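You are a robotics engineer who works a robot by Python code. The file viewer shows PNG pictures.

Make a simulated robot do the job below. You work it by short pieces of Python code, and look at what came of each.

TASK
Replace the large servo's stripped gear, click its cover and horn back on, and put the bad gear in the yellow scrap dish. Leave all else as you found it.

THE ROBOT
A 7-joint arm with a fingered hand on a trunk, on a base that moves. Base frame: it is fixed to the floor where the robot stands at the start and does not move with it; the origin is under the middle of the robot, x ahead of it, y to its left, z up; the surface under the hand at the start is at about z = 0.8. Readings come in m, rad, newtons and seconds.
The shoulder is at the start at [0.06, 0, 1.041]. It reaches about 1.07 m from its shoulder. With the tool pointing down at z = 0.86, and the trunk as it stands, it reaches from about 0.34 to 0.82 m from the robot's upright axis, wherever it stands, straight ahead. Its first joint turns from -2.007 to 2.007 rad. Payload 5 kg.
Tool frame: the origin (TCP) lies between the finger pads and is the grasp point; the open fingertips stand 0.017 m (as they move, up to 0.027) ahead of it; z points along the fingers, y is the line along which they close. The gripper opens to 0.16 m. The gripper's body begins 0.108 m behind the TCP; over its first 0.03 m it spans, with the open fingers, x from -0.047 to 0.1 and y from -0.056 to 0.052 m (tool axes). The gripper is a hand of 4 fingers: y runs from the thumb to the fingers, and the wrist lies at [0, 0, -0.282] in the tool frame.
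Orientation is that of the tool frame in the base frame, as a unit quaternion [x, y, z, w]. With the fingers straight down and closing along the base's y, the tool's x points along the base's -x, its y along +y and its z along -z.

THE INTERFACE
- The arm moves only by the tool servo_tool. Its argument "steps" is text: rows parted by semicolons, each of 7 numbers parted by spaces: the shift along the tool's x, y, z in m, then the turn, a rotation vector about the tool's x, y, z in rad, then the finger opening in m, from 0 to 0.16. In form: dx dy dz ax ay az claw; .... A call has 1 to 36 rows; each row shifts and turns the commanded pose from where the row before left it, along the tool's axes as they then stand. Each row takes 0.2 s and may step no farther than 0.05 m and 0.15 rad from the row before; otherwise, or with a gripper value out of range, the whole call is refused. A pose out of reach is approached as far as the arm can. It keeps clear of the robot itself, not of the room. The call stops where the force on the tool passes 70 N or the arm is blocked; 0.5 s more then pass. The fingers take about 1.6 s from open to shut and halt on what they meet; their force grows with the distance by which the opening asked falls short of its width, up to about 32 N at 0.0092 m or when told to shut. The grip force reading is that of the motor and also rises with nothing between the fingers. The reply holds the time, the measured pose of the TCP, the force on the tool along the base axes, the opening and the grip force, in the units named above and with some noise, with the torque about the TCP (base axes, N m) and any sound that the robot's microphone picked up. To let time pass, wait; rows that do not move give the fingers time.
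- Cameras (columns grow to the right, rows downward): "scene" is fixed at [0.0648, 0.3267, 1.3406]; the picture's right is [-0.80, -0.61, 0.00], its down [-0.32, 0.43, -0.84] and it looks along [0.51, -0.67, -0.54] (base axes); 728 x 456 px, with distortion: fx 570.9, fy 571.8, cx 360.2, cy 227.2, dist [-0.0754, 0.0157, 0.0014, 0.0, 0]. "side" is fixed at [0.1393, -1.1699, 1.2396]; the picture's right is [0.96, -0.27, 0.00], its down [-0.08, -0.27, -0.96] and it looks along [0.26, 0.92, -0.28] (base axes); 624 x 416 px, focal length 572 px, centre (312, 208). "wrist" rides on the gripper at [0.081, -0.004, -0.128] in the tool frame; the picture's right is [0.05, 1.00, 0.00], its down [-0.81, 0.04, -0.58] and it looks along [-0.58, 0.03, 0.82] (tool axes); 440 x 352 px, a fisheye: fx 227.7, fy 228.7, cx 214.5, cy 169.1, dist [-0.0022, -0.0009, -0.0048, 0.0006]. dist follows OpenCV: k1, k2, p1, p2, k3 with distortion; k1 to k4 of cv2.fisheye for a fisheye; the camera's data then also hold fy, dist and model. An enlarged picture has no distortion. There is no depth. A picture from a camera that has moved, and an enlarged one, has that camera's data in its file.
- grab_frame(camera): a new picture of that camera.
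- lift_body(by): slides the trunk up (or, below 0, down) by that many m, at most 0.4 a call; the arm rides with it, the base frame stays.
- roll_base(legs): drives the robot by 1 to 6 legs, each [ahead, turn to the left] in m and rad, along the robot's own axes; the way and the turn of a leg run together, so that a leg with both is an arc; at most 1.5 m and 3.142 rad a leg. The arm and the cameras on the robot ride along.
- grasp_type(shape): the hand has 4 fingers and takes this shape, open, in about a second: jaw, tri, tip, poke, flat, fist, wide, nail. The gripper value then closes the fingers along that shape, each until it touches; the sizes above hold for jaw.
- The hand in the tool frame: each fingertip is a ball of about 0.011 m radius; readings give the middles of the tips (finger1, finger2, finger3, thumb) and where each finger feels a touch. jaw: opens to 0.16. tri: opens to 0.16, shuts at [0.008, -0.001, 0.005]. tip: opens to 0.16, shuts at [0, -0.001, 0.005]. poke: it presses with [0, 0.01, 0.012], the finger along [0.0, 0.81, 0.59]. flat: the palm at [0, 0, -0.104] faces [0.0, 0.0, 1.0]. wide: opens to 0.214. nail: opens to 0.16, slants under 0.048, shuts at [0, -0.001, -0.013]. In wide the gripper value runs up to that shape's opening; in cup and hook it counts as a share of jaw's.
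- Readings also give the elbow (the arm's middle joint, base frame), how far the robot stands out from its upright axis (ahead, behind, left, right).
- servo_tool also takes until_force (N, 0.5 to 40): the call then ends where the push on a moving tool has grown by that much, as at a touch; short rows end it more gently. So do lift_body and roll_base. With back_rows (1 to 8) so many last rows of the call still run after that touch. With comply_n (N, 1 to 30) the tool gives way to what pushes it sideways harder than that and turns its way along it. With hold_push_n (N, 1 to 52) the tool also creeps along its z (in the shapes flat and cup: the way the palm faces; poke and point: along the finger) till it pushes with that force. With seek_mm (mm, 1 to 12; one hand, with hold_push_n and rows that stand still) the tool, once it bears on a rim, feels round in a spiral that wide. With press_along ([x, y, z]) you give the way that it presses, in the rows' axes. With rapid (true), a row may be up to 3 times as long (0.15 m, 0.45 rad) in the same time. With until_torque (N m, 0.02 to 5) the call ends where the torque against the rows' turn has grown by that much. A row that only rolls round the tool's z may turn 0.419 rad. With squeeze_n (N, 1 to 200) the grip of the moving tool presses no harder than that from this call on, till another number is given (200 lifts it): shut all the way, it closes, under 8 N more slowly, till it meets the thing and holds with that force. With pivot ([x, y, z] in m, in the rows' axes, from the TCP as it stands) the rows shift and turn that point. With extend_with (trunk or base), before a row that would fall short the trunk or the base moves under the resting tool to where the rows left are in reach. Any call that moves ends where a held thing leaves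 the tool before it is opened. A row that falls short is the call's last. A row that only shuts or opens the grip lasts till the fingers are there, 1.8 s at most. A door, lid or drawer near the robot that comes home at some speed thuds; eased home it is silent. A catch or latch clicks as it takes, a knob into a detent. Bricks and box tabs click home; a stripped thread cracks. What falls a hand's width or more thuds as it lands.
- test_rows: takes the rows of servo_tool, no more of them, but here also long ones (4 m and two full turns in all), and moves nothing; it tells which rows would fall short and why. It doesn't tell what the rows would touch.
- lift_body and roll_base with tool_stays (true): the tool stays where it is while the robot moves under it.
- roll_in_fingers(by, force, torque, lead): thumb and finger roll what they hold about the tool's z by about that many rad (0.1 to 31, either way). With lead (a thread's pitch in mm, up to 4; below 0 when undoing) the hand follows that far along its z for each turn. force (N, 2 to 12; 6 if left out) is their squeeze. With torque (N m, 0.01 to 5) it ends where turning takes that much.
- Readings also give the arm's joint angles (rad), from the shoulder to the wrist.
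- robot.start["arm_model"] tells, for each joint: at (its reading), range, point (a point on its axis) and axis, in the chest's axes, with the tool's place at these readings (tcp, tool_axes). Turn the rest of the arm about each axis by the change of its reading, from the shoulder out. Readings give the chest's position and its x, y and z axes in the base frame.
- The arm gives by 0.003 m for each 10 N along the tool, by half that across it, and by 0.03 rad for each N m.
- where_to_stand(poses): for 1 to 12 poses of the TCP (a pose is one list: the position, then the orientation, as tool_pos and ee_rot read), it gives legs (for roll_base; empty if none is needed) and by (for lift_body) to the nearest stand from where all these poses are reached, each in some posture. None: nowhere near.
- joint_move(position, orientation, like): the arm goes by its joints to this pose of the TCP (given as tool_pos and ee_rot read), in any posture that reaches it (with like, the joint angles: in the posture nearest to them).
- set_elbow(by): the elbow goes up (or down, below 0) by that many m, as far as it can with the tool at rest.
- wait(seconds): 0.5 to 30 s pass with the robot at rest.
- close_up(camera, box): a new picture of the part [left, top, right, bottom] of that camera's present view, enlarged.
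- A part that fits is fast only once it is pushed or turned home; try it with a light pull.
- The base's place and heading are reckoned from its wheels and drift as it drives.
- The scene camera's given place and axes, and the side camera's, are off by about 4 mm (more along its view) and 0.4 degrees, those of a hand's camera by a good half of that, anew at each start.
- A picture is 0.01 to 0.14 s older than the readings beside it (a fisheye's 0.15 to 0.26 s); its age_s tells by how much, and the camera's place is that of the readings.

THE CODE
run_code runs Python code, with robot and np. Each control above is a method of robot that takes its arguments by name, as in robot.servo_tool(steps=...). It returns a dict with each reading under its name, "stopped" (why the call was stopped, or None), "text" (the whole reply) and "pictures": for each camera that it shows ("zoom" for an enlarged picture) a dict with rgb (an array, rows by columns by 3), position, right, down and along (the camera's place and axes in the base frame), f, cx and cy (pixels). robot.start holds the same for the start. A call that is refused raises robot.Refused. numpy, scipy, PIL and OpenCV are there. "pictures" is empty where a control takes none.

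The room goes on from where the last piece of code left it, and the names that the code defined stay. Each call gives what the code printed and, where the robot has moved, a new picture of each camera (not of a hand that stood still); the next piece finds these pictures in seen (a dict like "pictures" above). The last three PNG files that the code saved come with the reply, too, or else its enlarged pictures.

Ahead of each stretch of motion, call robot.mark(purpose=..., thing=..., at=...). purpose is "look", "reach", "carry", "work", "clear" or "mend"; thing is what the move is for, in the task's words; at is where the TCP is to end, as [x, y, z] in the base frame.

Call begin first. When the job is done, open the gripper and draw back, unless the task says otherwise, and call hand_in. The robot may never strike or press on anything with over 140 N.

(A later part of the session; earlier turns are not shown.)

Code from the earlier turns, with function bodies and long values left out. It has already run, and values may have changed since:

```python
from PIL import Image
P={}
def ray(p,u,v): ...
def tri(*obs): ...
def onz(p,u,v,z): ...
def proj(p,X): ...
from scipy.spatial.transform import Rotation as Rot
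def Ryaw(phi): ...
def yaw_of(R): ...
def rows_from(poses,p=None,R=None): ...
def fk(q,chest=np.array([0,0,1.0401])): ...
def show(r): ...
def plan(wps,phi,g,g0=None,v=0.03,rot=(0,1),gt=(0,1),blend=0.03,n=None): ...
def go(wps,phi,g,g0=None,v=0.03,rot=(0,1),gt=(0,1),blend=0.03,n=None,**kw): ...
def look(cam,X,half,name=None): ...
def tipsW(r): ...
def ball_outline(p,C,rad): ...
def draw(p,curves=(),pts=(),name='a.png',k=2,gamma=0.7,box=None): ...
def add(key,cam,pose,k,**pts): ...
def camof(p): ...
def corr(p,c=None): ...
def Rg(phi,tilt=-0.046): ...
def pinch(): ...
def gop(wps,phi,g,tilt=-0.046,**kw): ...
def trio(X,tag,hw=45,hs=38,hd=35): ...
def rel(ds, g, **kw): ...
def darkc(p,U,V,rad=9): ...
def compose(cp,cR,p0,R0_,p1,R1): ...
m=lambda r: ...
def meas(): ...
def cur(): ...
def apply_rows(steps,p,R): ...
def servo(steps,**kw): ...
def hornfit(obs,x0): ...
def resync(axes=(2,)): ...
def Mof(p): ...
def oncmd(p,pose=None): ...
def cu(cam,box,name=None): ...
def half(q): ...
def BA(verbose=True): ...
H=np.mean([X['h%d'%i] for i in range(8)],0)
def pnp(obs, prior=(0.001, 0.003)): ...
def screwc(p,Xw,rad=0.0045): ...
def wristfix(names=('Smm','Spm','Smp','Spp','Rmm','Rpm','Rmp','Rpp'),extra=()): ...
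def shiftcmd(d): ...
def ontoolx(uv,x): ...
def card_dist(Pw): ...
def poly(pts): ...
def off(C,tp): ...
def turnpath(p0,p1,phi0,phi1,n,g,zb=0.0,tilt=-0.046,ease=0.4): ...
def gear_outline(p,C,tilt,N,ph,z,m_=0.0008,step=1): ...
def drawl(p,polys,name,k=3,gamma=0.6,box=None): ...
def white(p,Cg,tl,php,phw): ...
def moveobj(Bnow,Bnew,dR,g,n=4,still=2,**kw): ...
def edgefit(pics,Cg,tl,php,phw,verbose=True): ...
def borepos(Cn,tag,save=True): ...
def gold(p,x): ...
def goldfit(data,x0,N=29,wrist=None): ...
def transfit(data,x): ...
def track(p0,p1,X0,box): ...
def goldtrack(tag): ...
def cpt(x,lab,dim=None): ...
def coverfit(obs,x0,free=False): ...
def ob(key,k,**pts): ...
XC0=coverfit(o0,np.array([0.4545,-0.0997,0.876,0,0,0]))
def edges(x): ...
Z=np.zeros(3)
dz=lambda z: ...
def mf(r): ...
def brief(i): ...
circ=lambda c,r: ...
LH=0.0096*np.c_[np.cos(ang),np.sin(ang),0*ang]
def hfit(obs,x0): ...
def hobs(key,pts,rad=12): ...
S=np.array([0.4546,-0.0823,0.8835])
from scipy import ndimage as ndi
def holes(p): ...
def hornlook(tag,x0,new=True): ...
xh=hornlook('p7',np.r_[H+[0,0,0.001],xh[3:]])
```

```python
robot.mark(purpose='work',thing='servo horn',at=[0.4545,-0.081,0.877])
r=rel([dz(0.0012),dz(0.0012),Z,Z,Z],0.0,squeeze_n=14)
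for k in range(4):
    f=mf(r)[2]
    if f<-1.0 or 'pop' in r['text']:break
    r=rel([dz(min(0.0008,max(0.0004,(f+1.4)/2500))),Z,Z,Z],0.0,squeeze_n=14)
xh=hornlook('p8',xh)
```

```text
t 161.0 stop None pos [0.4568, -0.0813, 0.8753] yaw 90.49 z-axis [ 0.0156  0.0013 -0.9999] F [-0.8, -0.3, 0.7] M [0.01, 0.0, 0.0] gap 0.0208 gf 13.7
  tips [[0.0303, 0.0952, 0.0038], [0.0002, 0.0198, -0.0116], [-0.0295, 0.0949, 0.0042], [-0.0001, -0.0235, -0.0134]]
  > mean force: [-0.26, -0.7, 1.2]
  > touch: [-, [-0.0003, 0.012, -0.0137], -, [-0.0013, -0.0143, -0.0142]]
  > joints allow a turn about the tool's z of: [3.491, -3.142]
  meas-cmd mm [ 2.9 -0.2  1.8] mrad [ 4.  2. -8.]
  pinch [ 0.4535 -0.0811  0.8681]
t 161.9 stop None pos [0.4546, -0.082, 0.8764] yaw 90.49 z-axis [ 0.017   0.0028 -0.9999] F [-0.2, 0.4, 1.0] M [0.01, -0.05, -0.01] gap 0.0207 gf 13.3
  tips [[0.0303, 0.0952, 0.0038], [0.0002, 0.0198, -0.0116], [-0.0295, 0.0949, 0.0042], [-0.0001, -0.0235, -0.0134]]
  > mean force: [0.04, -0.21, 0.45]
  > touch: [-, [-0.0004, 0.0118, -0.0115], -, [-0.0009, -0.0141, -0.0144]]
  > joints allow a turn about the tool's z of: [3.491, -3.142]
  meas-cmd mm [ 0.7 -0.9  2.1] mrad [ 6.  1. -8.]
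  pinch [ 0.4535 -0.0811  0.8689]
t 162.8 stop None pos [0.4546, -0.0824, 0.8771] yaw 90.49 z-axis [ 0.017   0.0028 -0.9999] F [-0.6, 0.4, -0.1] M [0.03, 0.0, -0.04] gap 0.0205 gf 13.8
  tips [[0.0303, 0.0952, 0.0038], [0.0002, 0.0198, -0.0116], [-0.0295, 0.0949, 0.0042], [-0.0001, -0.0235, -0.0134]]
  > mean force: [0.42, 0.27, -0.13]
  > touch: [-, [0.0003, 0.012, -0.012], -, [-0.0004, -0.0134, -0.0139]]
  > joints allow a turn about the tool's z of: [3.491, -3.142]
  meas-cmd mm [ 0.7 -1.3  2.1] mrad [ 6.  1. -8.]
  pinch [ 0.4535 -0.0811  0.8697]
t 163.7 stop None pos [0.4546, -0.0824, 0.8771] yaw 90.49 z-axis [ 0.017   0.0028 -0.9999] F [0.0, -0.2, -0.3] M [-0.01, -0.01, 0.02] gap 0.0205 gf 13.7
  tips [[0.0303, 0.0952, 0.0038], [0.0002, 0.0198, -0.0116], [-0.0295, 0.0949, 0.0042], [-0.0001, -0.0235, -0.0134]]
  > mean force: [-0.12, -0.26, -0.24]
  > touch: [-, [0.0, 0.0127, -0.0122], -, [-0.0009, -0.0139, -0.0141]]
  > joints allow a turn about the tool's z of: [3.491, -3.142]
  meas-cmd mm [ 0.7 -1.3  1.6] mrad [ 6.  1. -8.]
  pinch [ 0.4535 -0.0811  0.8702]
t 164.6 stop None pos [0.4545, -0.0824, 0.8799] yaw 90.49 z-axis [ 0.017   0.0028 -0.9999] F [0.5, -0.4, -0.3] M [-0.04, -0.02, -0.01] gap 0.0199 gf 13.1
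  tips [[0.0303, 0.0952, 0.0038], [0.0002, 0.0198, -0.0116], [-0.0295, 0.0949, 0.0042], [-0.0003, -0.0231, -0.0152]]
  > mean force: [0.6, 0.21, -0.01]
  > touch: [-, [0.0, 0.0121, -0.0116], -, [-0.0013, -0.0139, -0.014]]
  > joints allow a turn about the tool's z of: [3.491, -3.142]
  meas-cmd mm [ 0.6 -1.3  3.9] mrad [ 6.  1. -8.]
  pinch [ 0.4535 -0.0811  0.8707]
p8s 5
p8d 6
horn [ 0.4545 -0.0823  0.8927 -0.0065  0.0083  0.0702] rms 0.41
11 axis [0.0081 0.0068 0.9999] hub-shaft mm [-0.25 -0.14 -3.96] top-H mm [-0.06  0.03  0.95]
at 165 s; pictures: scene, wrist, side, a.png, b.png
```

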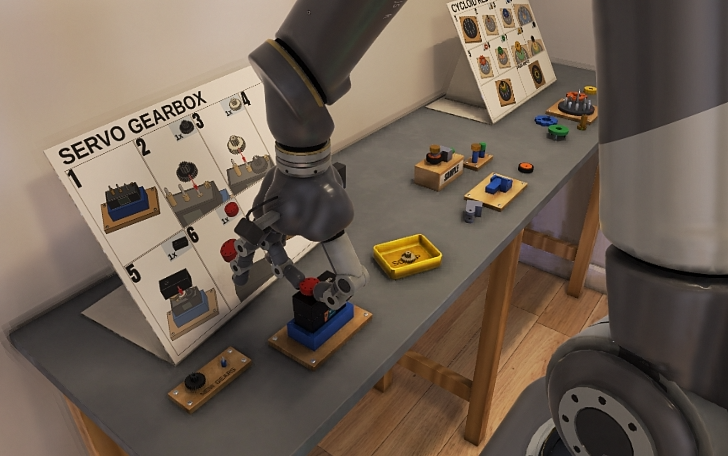

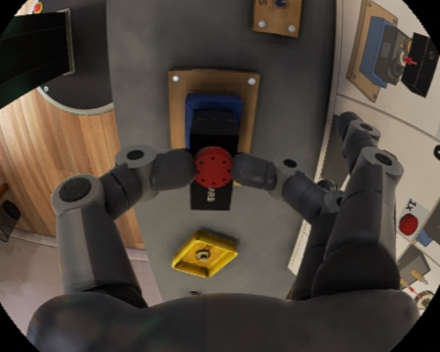

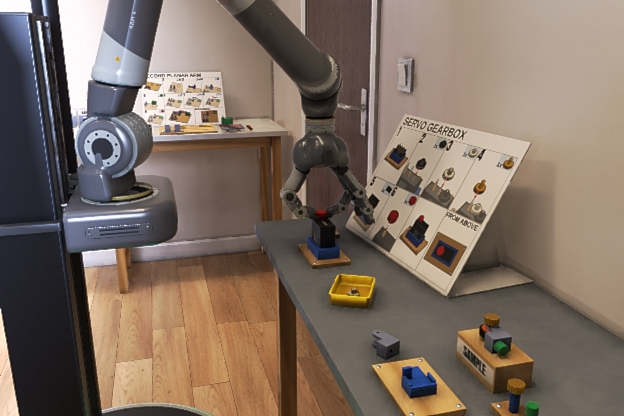

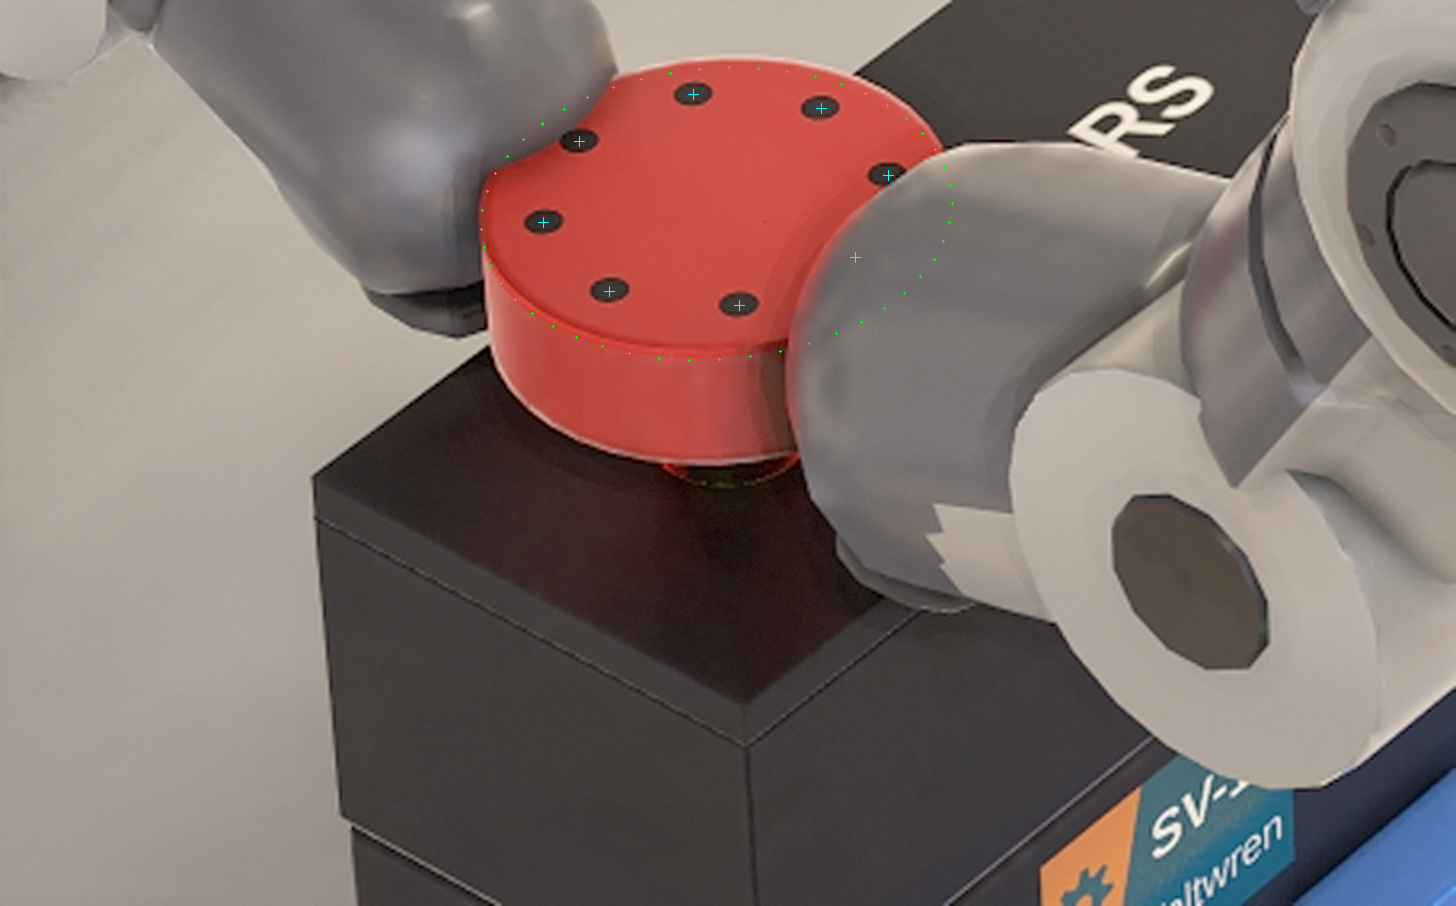

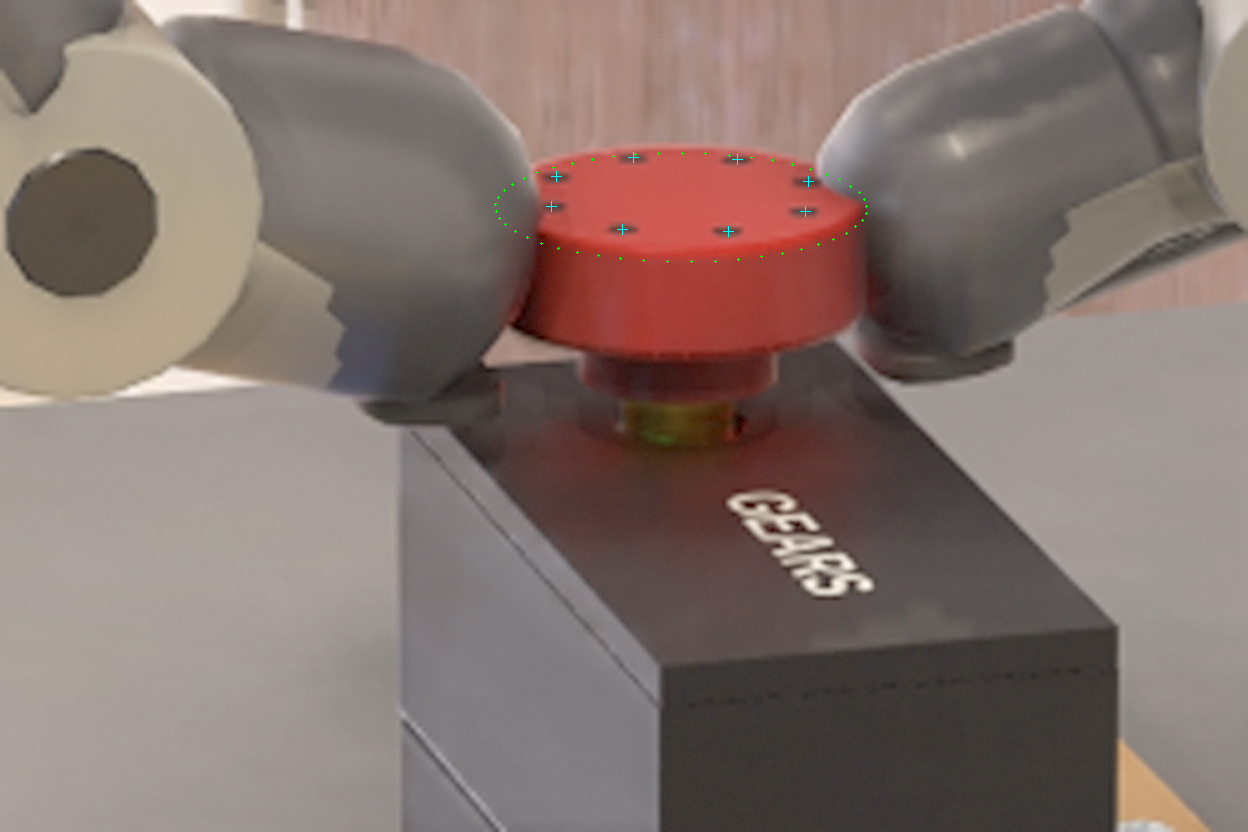

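```python
r=rel([dz(0.0008),dz(0.0008),dz(0.0006),Z,Z,Z],0.0,squeeze_n=14,until_force=2.5)
xh=hornlook('p9',xh+[0,0,0.001,0,0,0])
```

```text
t 166.0 stop None pos [0.4561, -0.0823, 0.8804] yaw 90.49 z-axis [ 0.017   0.0028 -0.9999] F [-0.6, -1.1, -1.5] M [-0.04, 0.01, 0.03] gap 0.0192 gf 13.6
  tips [[0.0303, 0.0952, 0.0038], [0.0, 0.0201, -0.0111], [-0.0295, 0.0949, 0.0042], [-0.0003, -0.0231, -0.0152]]
  > mean force: [0.04, -1.02, -1.83]
  > touch: [-, [0.0, 0.0118, -0.0118], -, [-0.0009, -0.0144, -0.0139]]
  > joints allow a turn about the tool's z of: [3.491, -2.618]
  meas-cmd mm [ 2.2 -1.2  2.2] mrad [ 6.  1. -8.]
  pinch [ 0.4535 -0.0811  0.8729]
p9s 5
p9d 6
horn [ 0.4548 -0.0819  0.8939 -0.0131  0.0143  0.0703] rms 0.41
11 axis [0.0139 0.0136 0.9998] hub-shaft mm [-0.02  0.17 -2.8 ] top-H mm [0.25 0.43 2.11]
at 166 s; pictures: scene, wrist, side, a.png, b.png
```

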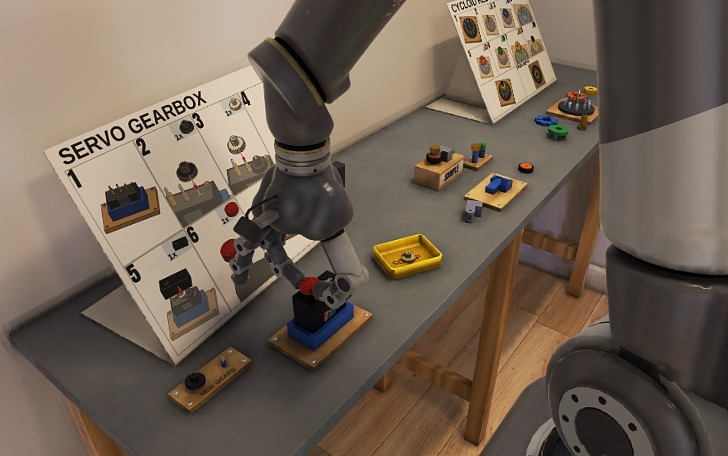

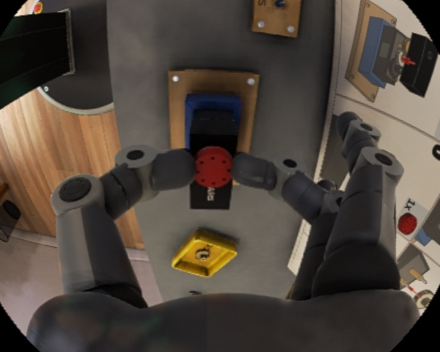

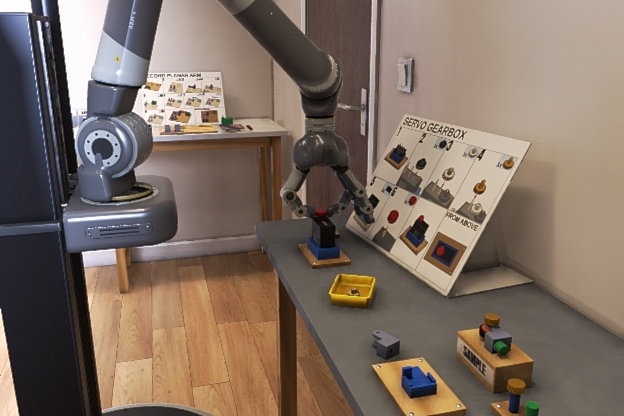

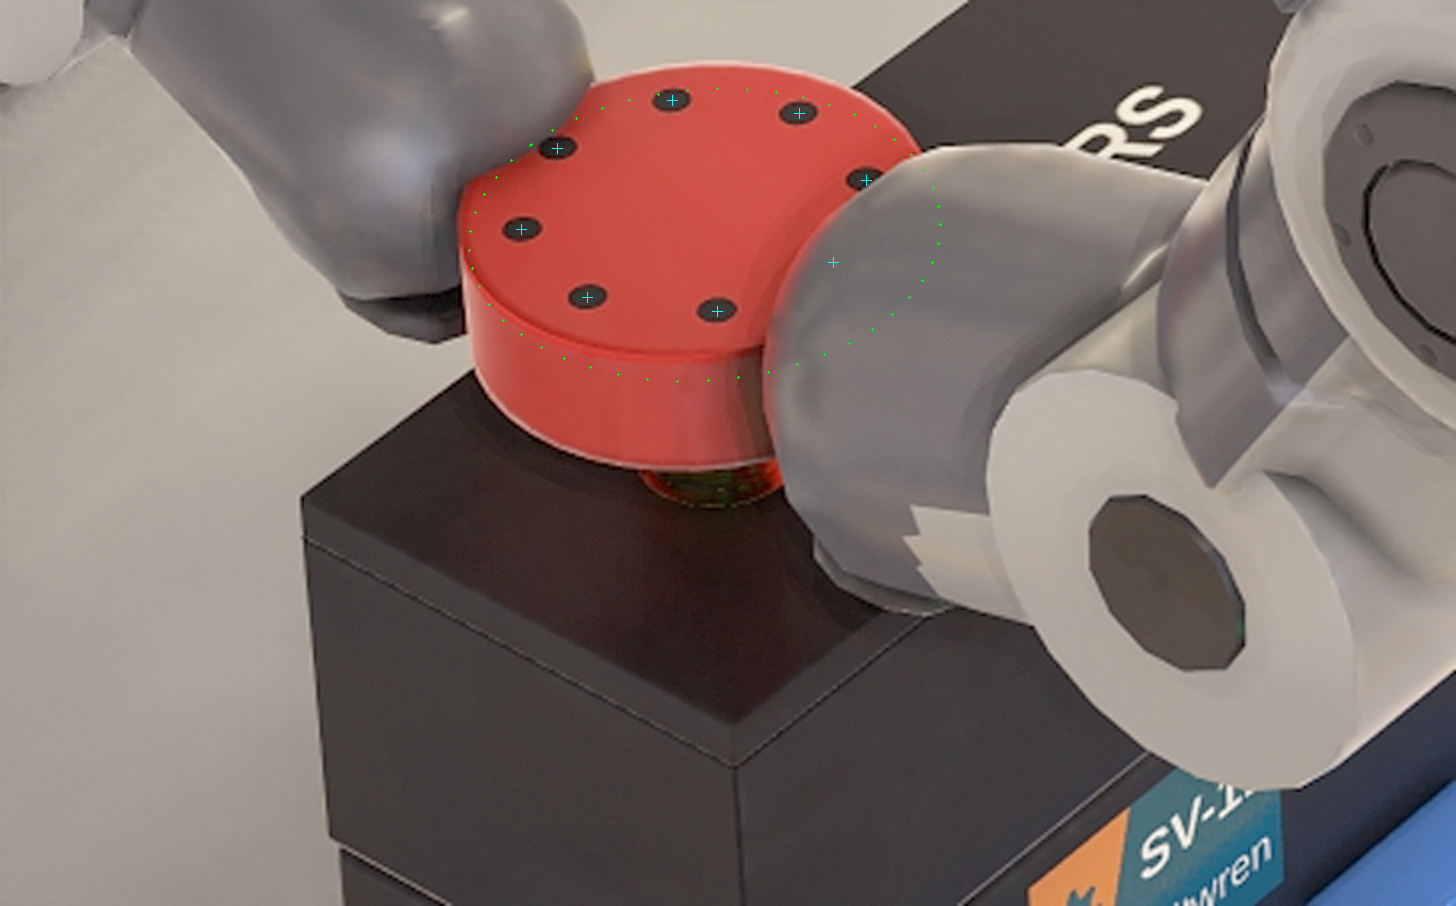

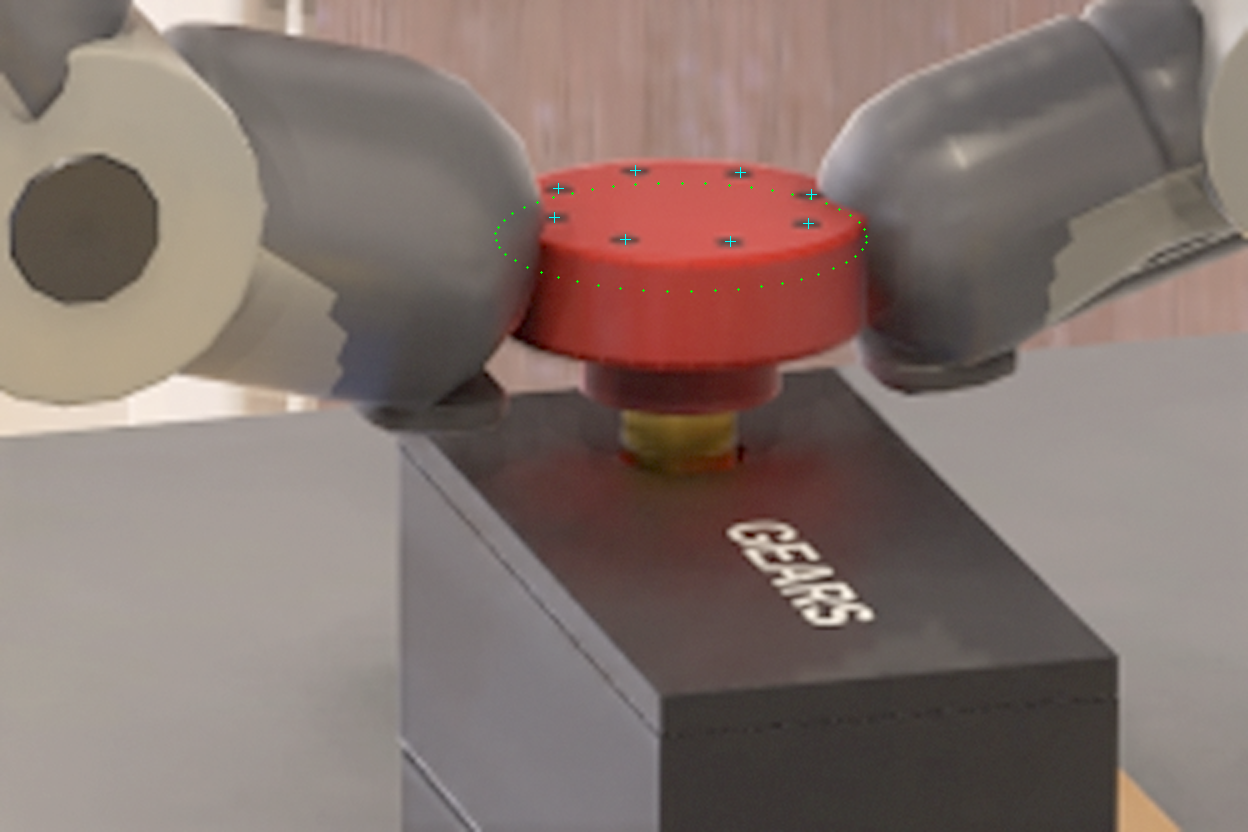

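```python
robot.mark(purpose='work',thing='servo horn',at=[0.4545,-0.0815,0.876])
r=rel([np.array([0,-0.0002,-0.0015]),dz(-0.002),dz(-0.0015),dz(-0.001),Z,Z],0.0,squeeze_n=14)
xh=hornlook('p10',np.r_[H,xh[3:]])
if abs(xh[2]-H[2])<0.0006 and 'pop' not in r['text']:
    robot.mark(purpose='clear',thing='servo horn',at=[0.43,-0.0815,0.98])
    r=rel([dz(0.001),Z,Z],0.044)
    xh=hornlook('p11',xh)
```

```text
t 167.5 stop None pos [0.4562, -0.081, 0.8756] yaw 90.49 z-axis [ 0.0198  0.0027 -0.9998] F [1.0, -0.5, 3.8] M [-0.01, -0.03, 0.0] gap 0.02 gf 13.7
  tips [[0.0303, 0.0952, 0.0038], [-0.0001, 0.0194, -0.0117], [-0.0295, 0.0949, 0.0042], [-0.0003, -0.0231, -0.0152]]
  > mean force: [1.09, -0.17, 4.09]
  > touch: [-, [-0.0003, 0.012, -0.0123], -, [-0.0009, -0.0134, -0.0151]]
  > joints allow a turn about the tool's z of: [3.491, -3.142]
  meas-cmd mm [2.3 0.3 3.4] mrad [ 6. -2. -8.]
  pinch [ 0.4535 -0.0813  0.8669]
p10s 5
p10d 6
horn [ 0.4544 -0.0818  0.8915 -0.0255  0.0062  0.0745] rms 0.47
11 axis [0.0052 0.0257 0.9997] hub-shaft mm [-0.23  0.16 -5.19] top-H mm [-0.07  0.58 -0.29]
t 168.7 stop None pos [0.456, -0.0809, 0.8755] yaw 90.33 z-axis [ 0.017   0.0028 -0.9999] F [0.7, 0.2, 0.1] M [-0.03, -0.03, 0.01] gap 0.047 gf 0.0
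  tips [[0.0299, 0.1117, -0.0051], [0.0006, 0.0317, -0.0106], [-0.0297, 0.1149, -0.0067], [-0.0001, -0.0334, -0.0139]]
  > mean force: [0.03, -0.21, 0.67]
  > joints allow a turn about the tool's z of: [3.491, -3.142]
  meas-cmd mm [2.1 0.4 2.3] mrad [ 6.  1. -6.]
  pinch [ 0.4535 -0.0813  0.8679]
p11s 8
p11d 8
horn [ 0.4543 -0.0825  0.8915 -0.0012  0.0013  0.075 ] rms 0.42
16 axis [0.0012 0.0012 1.    ] hub-shaft mm [-0.31 -0.21 -5.2 ] top-H mm [-0.21 -0.11 -0.29]
at 169 s; pictures: scene, wrist, side, a.png, b.png
```

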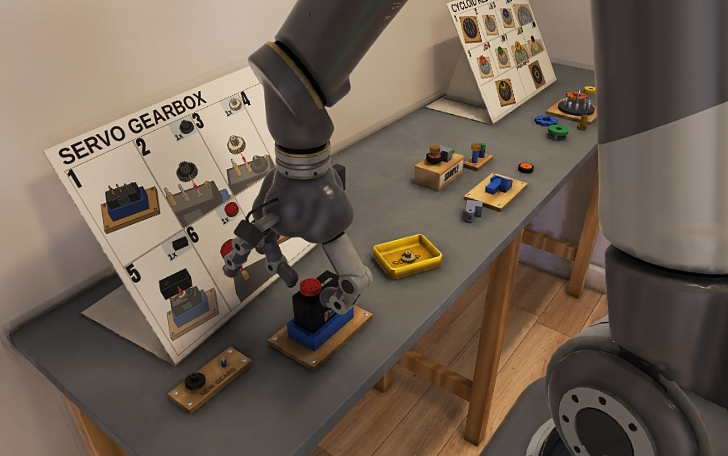

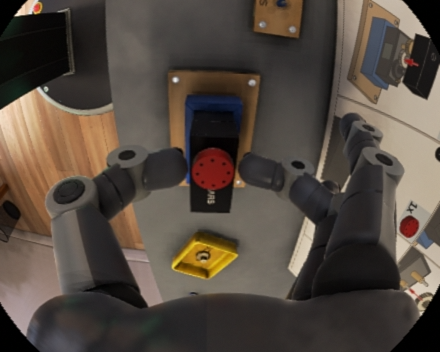

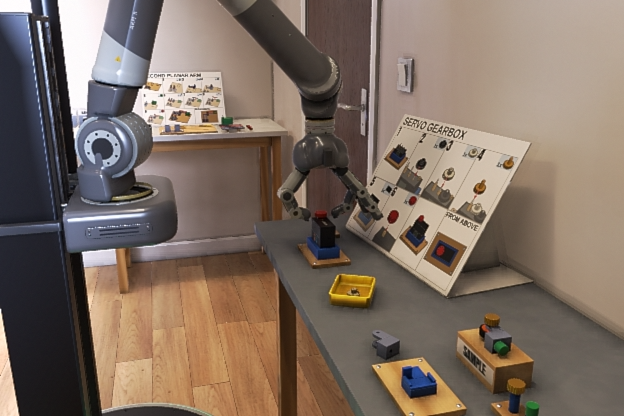

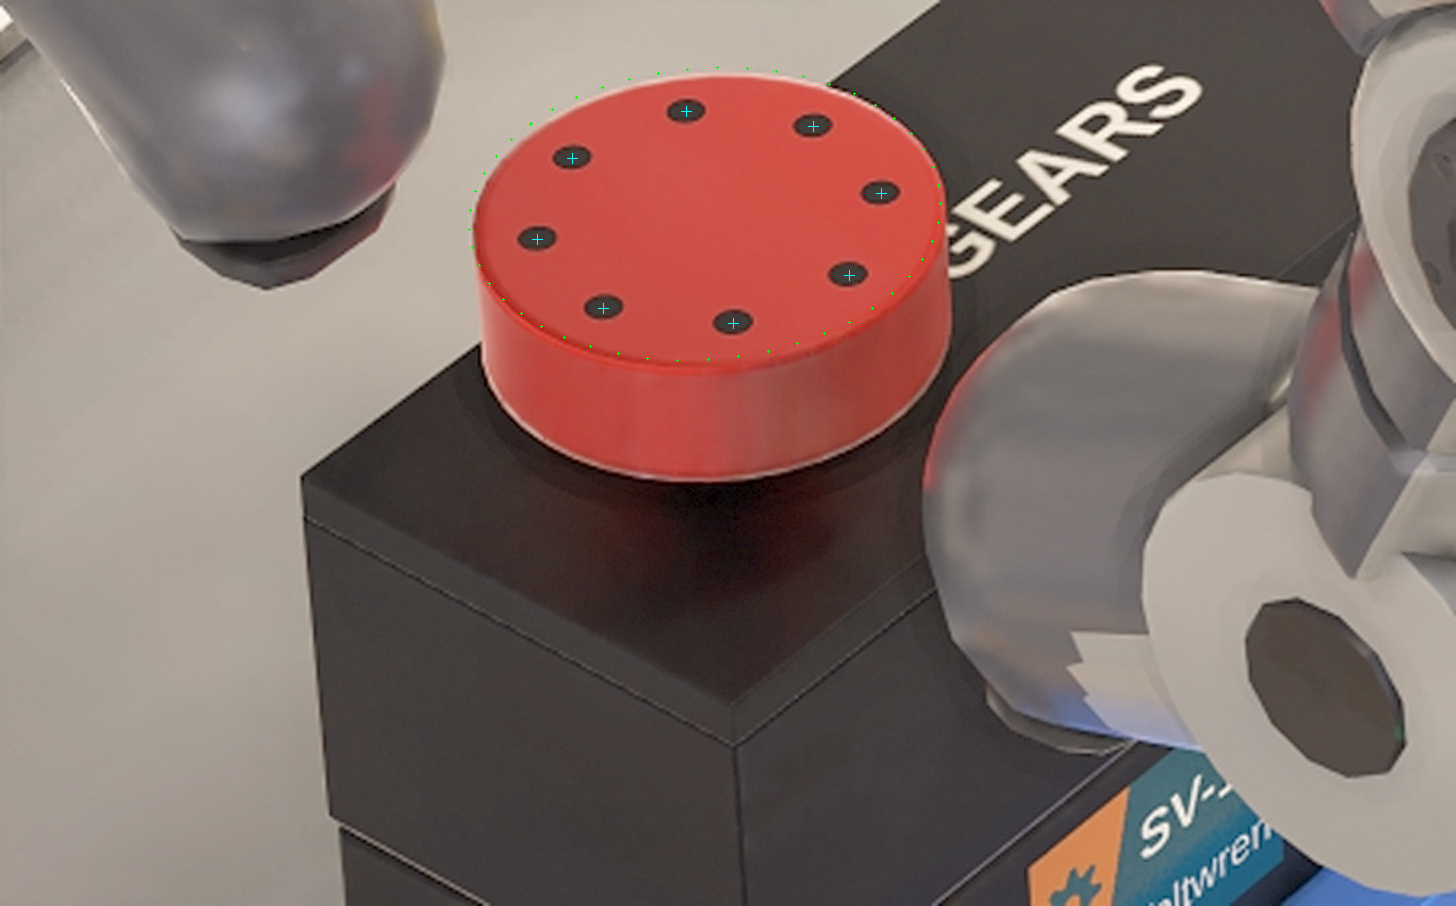

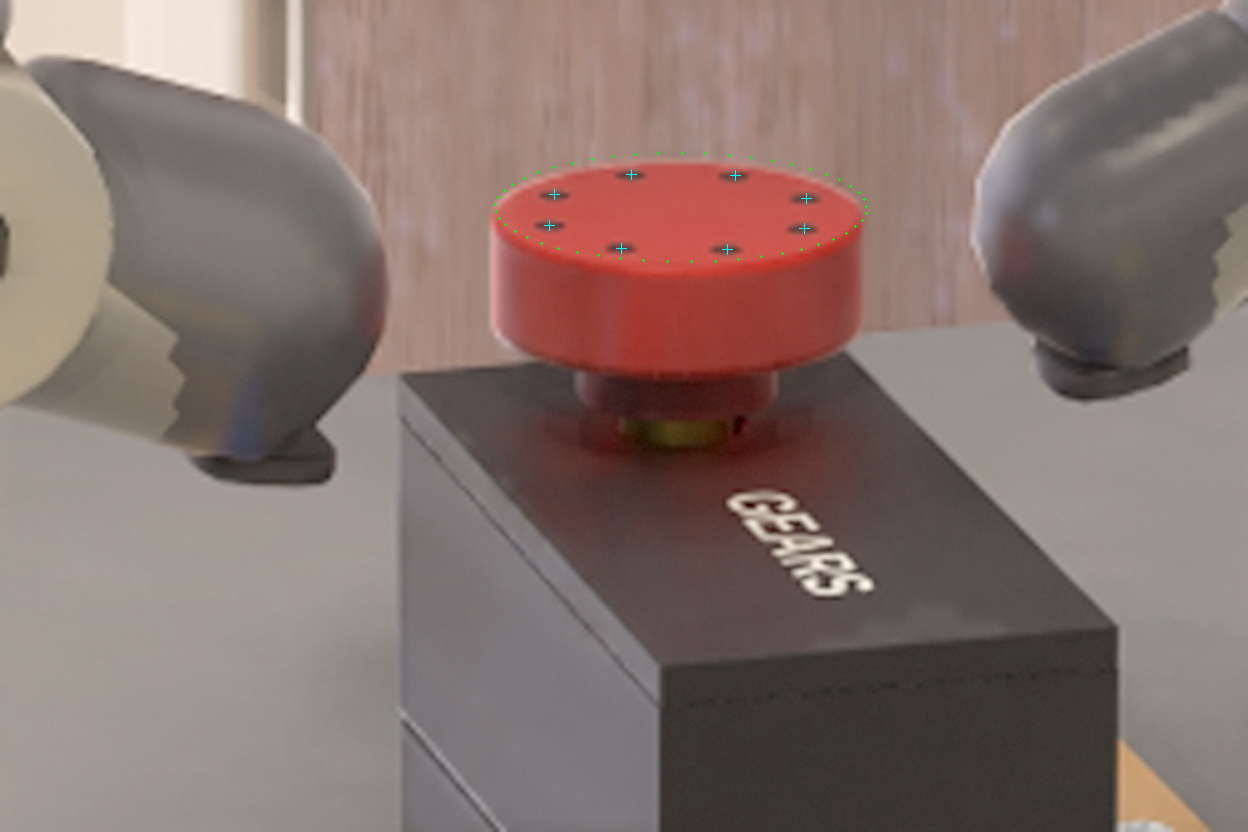

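```python
robot.mark(purpose='clear',thing='servo horn',at=[0.42,-0.0813,1.0])
p_,R_=cur()
pl=plan([p_+[0,0,0.07],[0.42,-0.0813,1.0]],R_,0.12,0.044,0.028,gt=(0.35,1),blend=0.03)
r=servo(rows_from(pl+[pl[-1]]*2))
xh=hornlook('p12',xh)
f=robot.grab_frame(camera='scene')['pictures']['scene'];g=robot.grab_frame(camera='side')['pictures']['side']
s0=robot.start['pictures']
a=np.hstack([s0['scene']['rgb'],f['rgb']]);b=np.hstack([s0['side']['rgb'],g['rgb']])
b=np.pad(b,((0,0),(0,a.shape[1]-b.shape[1]),(0,0)))
Image.fromarray(np.vstack([a,b])).save('a.png')
pz=look('scene',np.array([0.455,-0.14,0.83]),85);draw(corr(pz),[[proj(corr(pz),q) for q in e_] for e_ in edges(XC0)],name='b.png',gamma=0.7)
pz=look('side',XC0[:3]-[0,0,0.01],28);draw(corr(pz),[[proj(corr(pz),q) for q in e_] for e_ in edges(XC0)],name='c.png',gamma=0.5)
```

```text
t 170.9 stop None pos [0.424, -0.0798, 1.0031] yaw 90.49 z-axis [ 0.0184  0.0013 -0.9998] F [0.1, 0.4, -0.5] M [0.02, -0.02, -0.01] gap 0.1174 gf 0.0
  tips [[0.0296, 0.122, -0.0137], [-0.0001, 0.0704, 0.0076], [-0.0295, 0.1255, -0.0154], [0.0004, -0.0715, 0.0045]]
  > mean force: [-0.26, -0.23, 0.26]
  > joints allow a turn about the tool's z of: [3.665, -2.443]
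  meas-cmd mm [4.  1.5 3.1] mrad [ 4. -0. -8.]
p12s 8
p12d 8
horn [ 4.543e-01 -8.250e-02  8.915e-01 -2.200e-03  8.000e-04  7.460e-02] rms 0.42
16 axis [7.0e-04 2.2e-03 1.0e+00] hub-shaft mm [-0.31 -0.23 -5.2 ] top-H mm [-0.21 -0.11 -0.29]
at 171 s; pictures: scene, wrist, side, a.png, b.png, c.png
```

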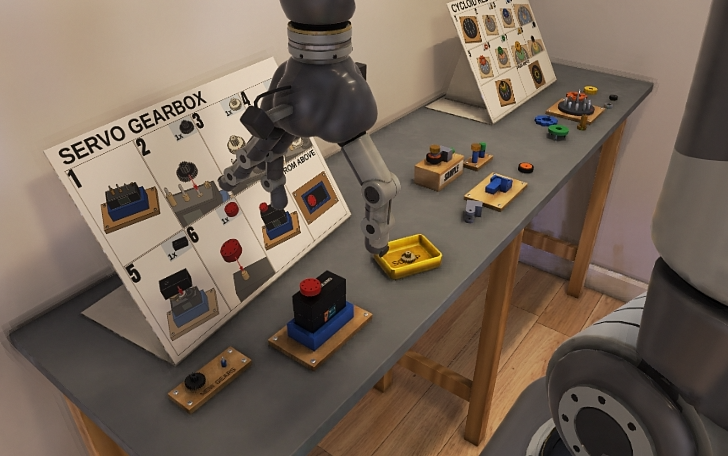

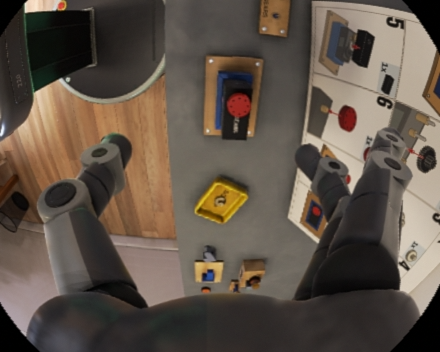

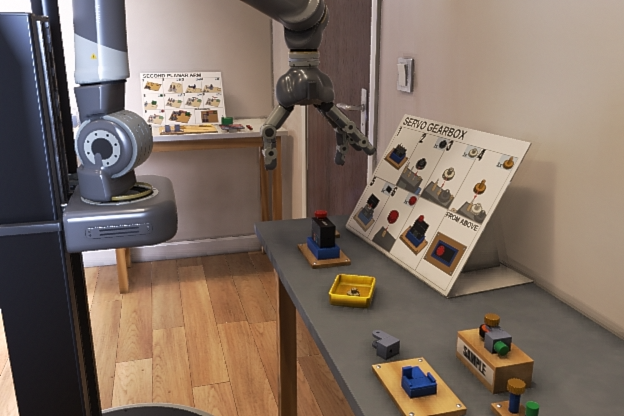

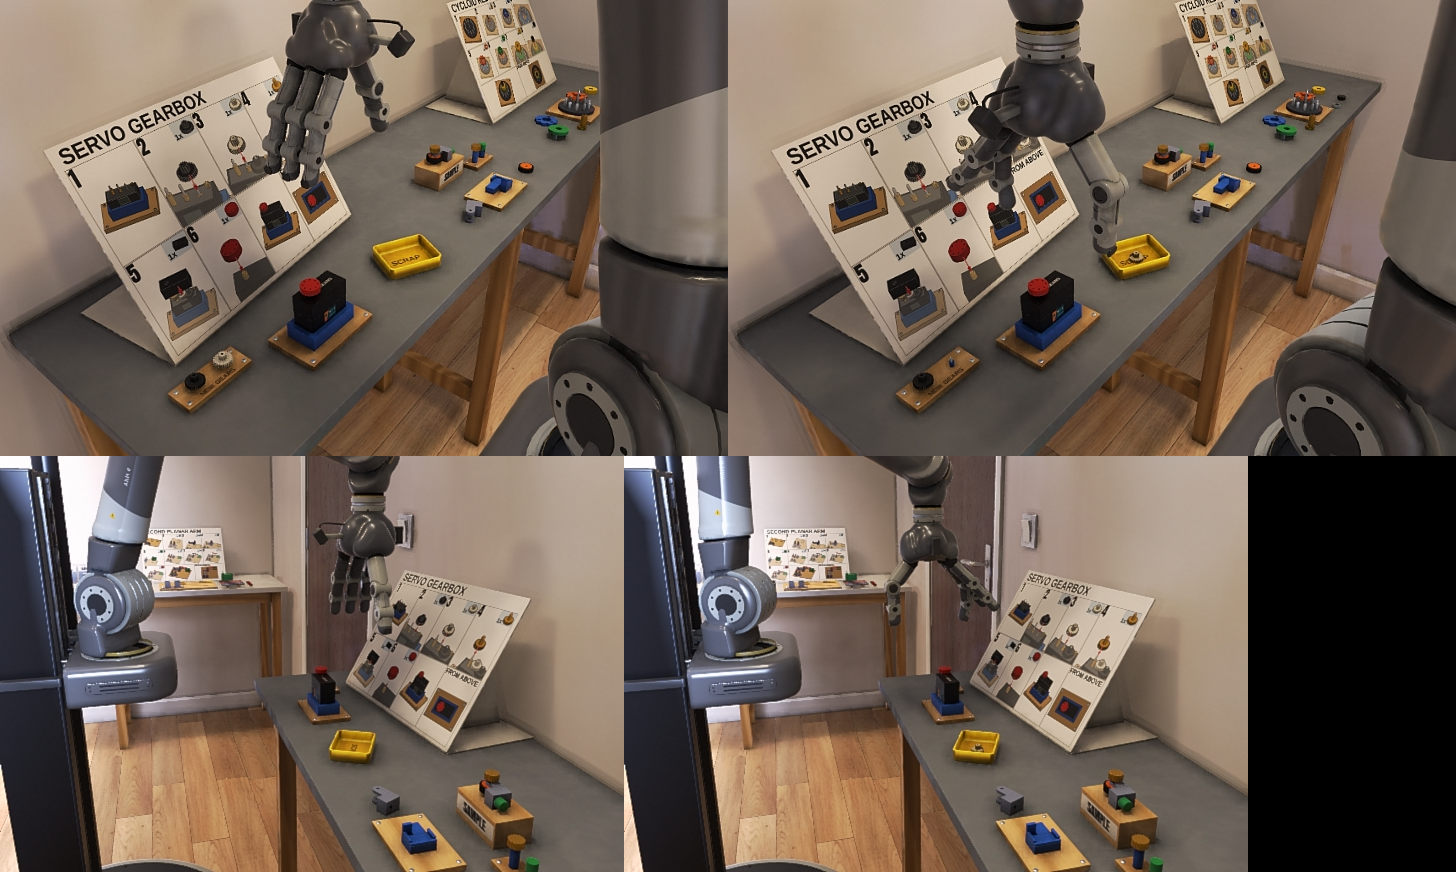

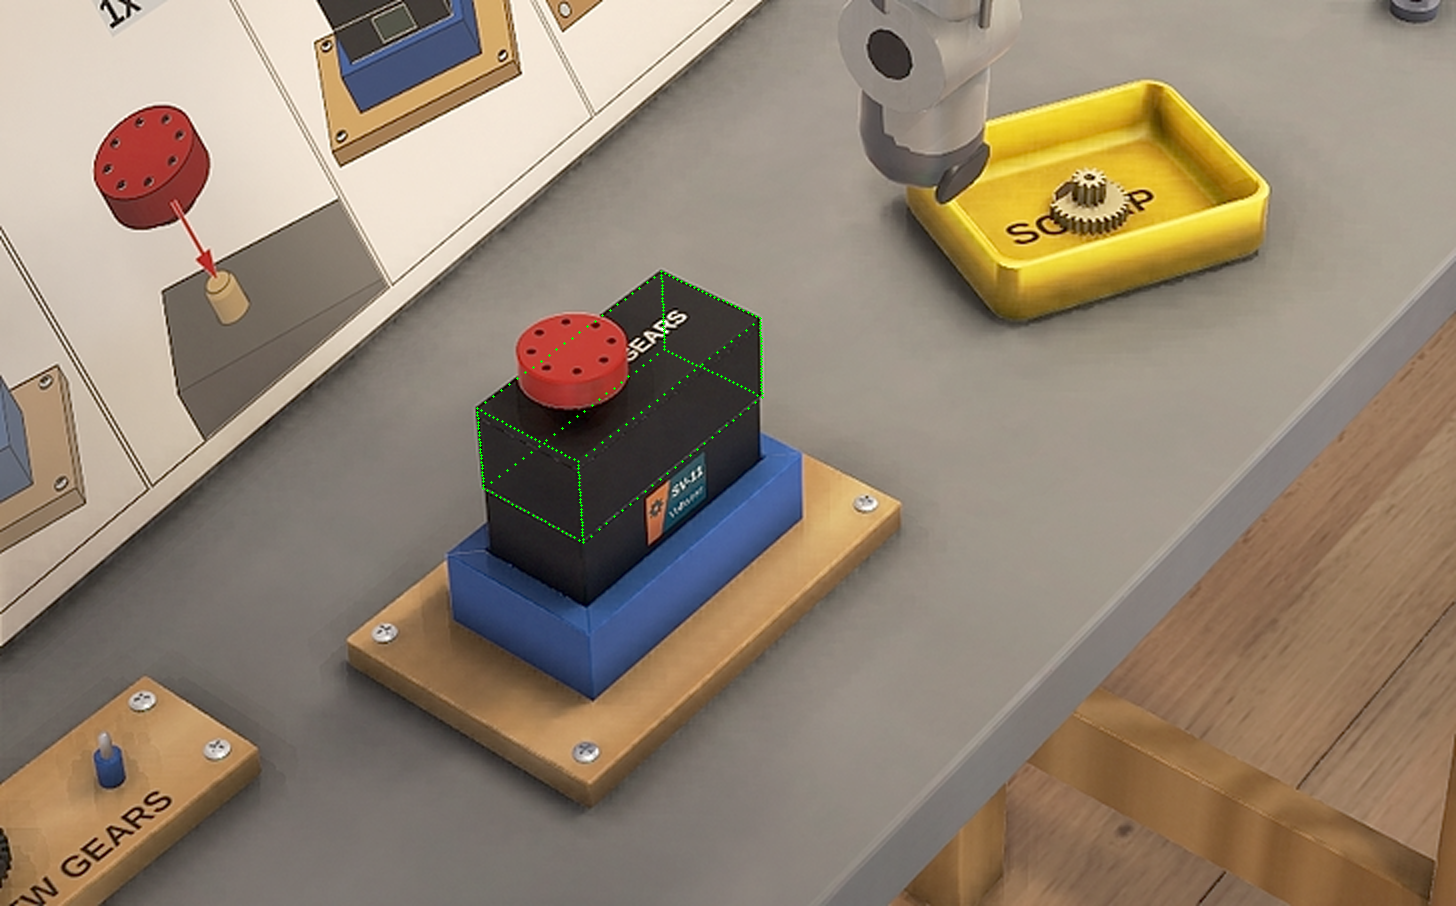

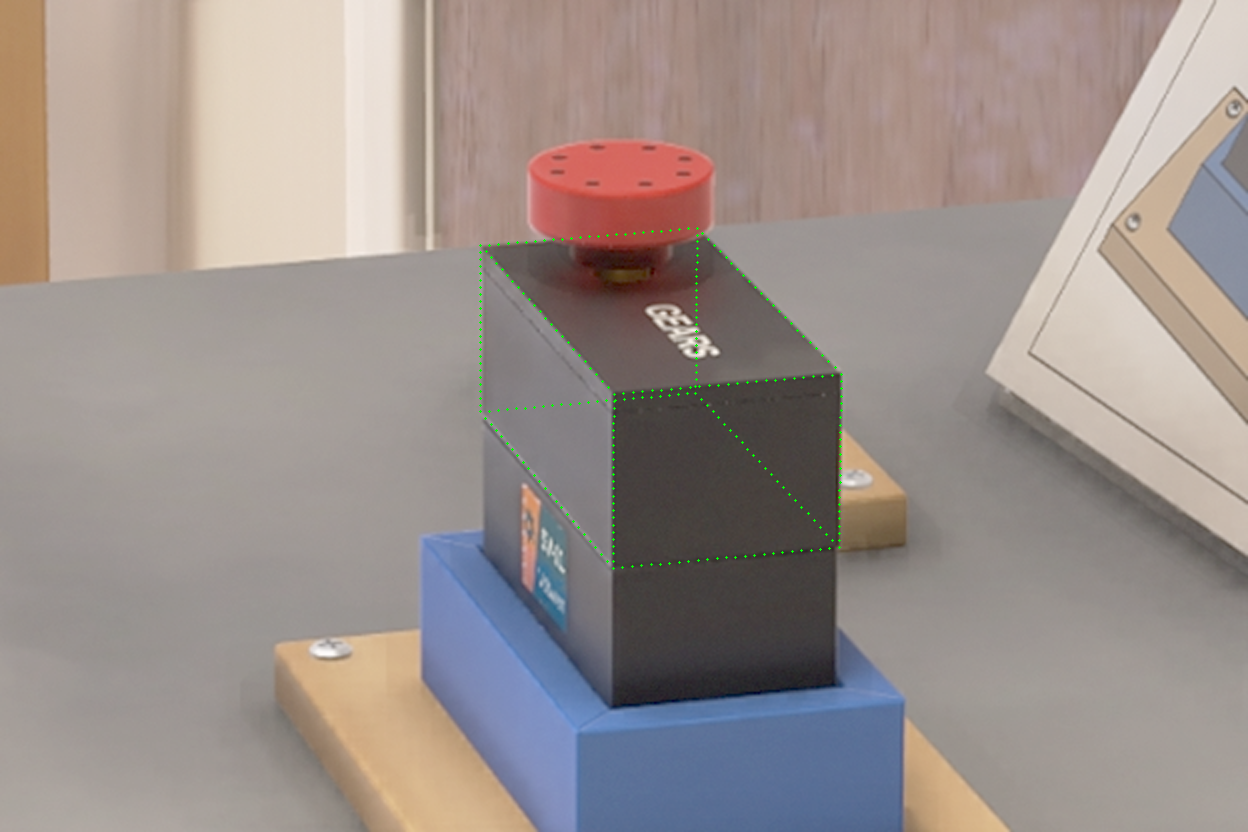

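Request:
hand_in()

```text
Handed in.
```

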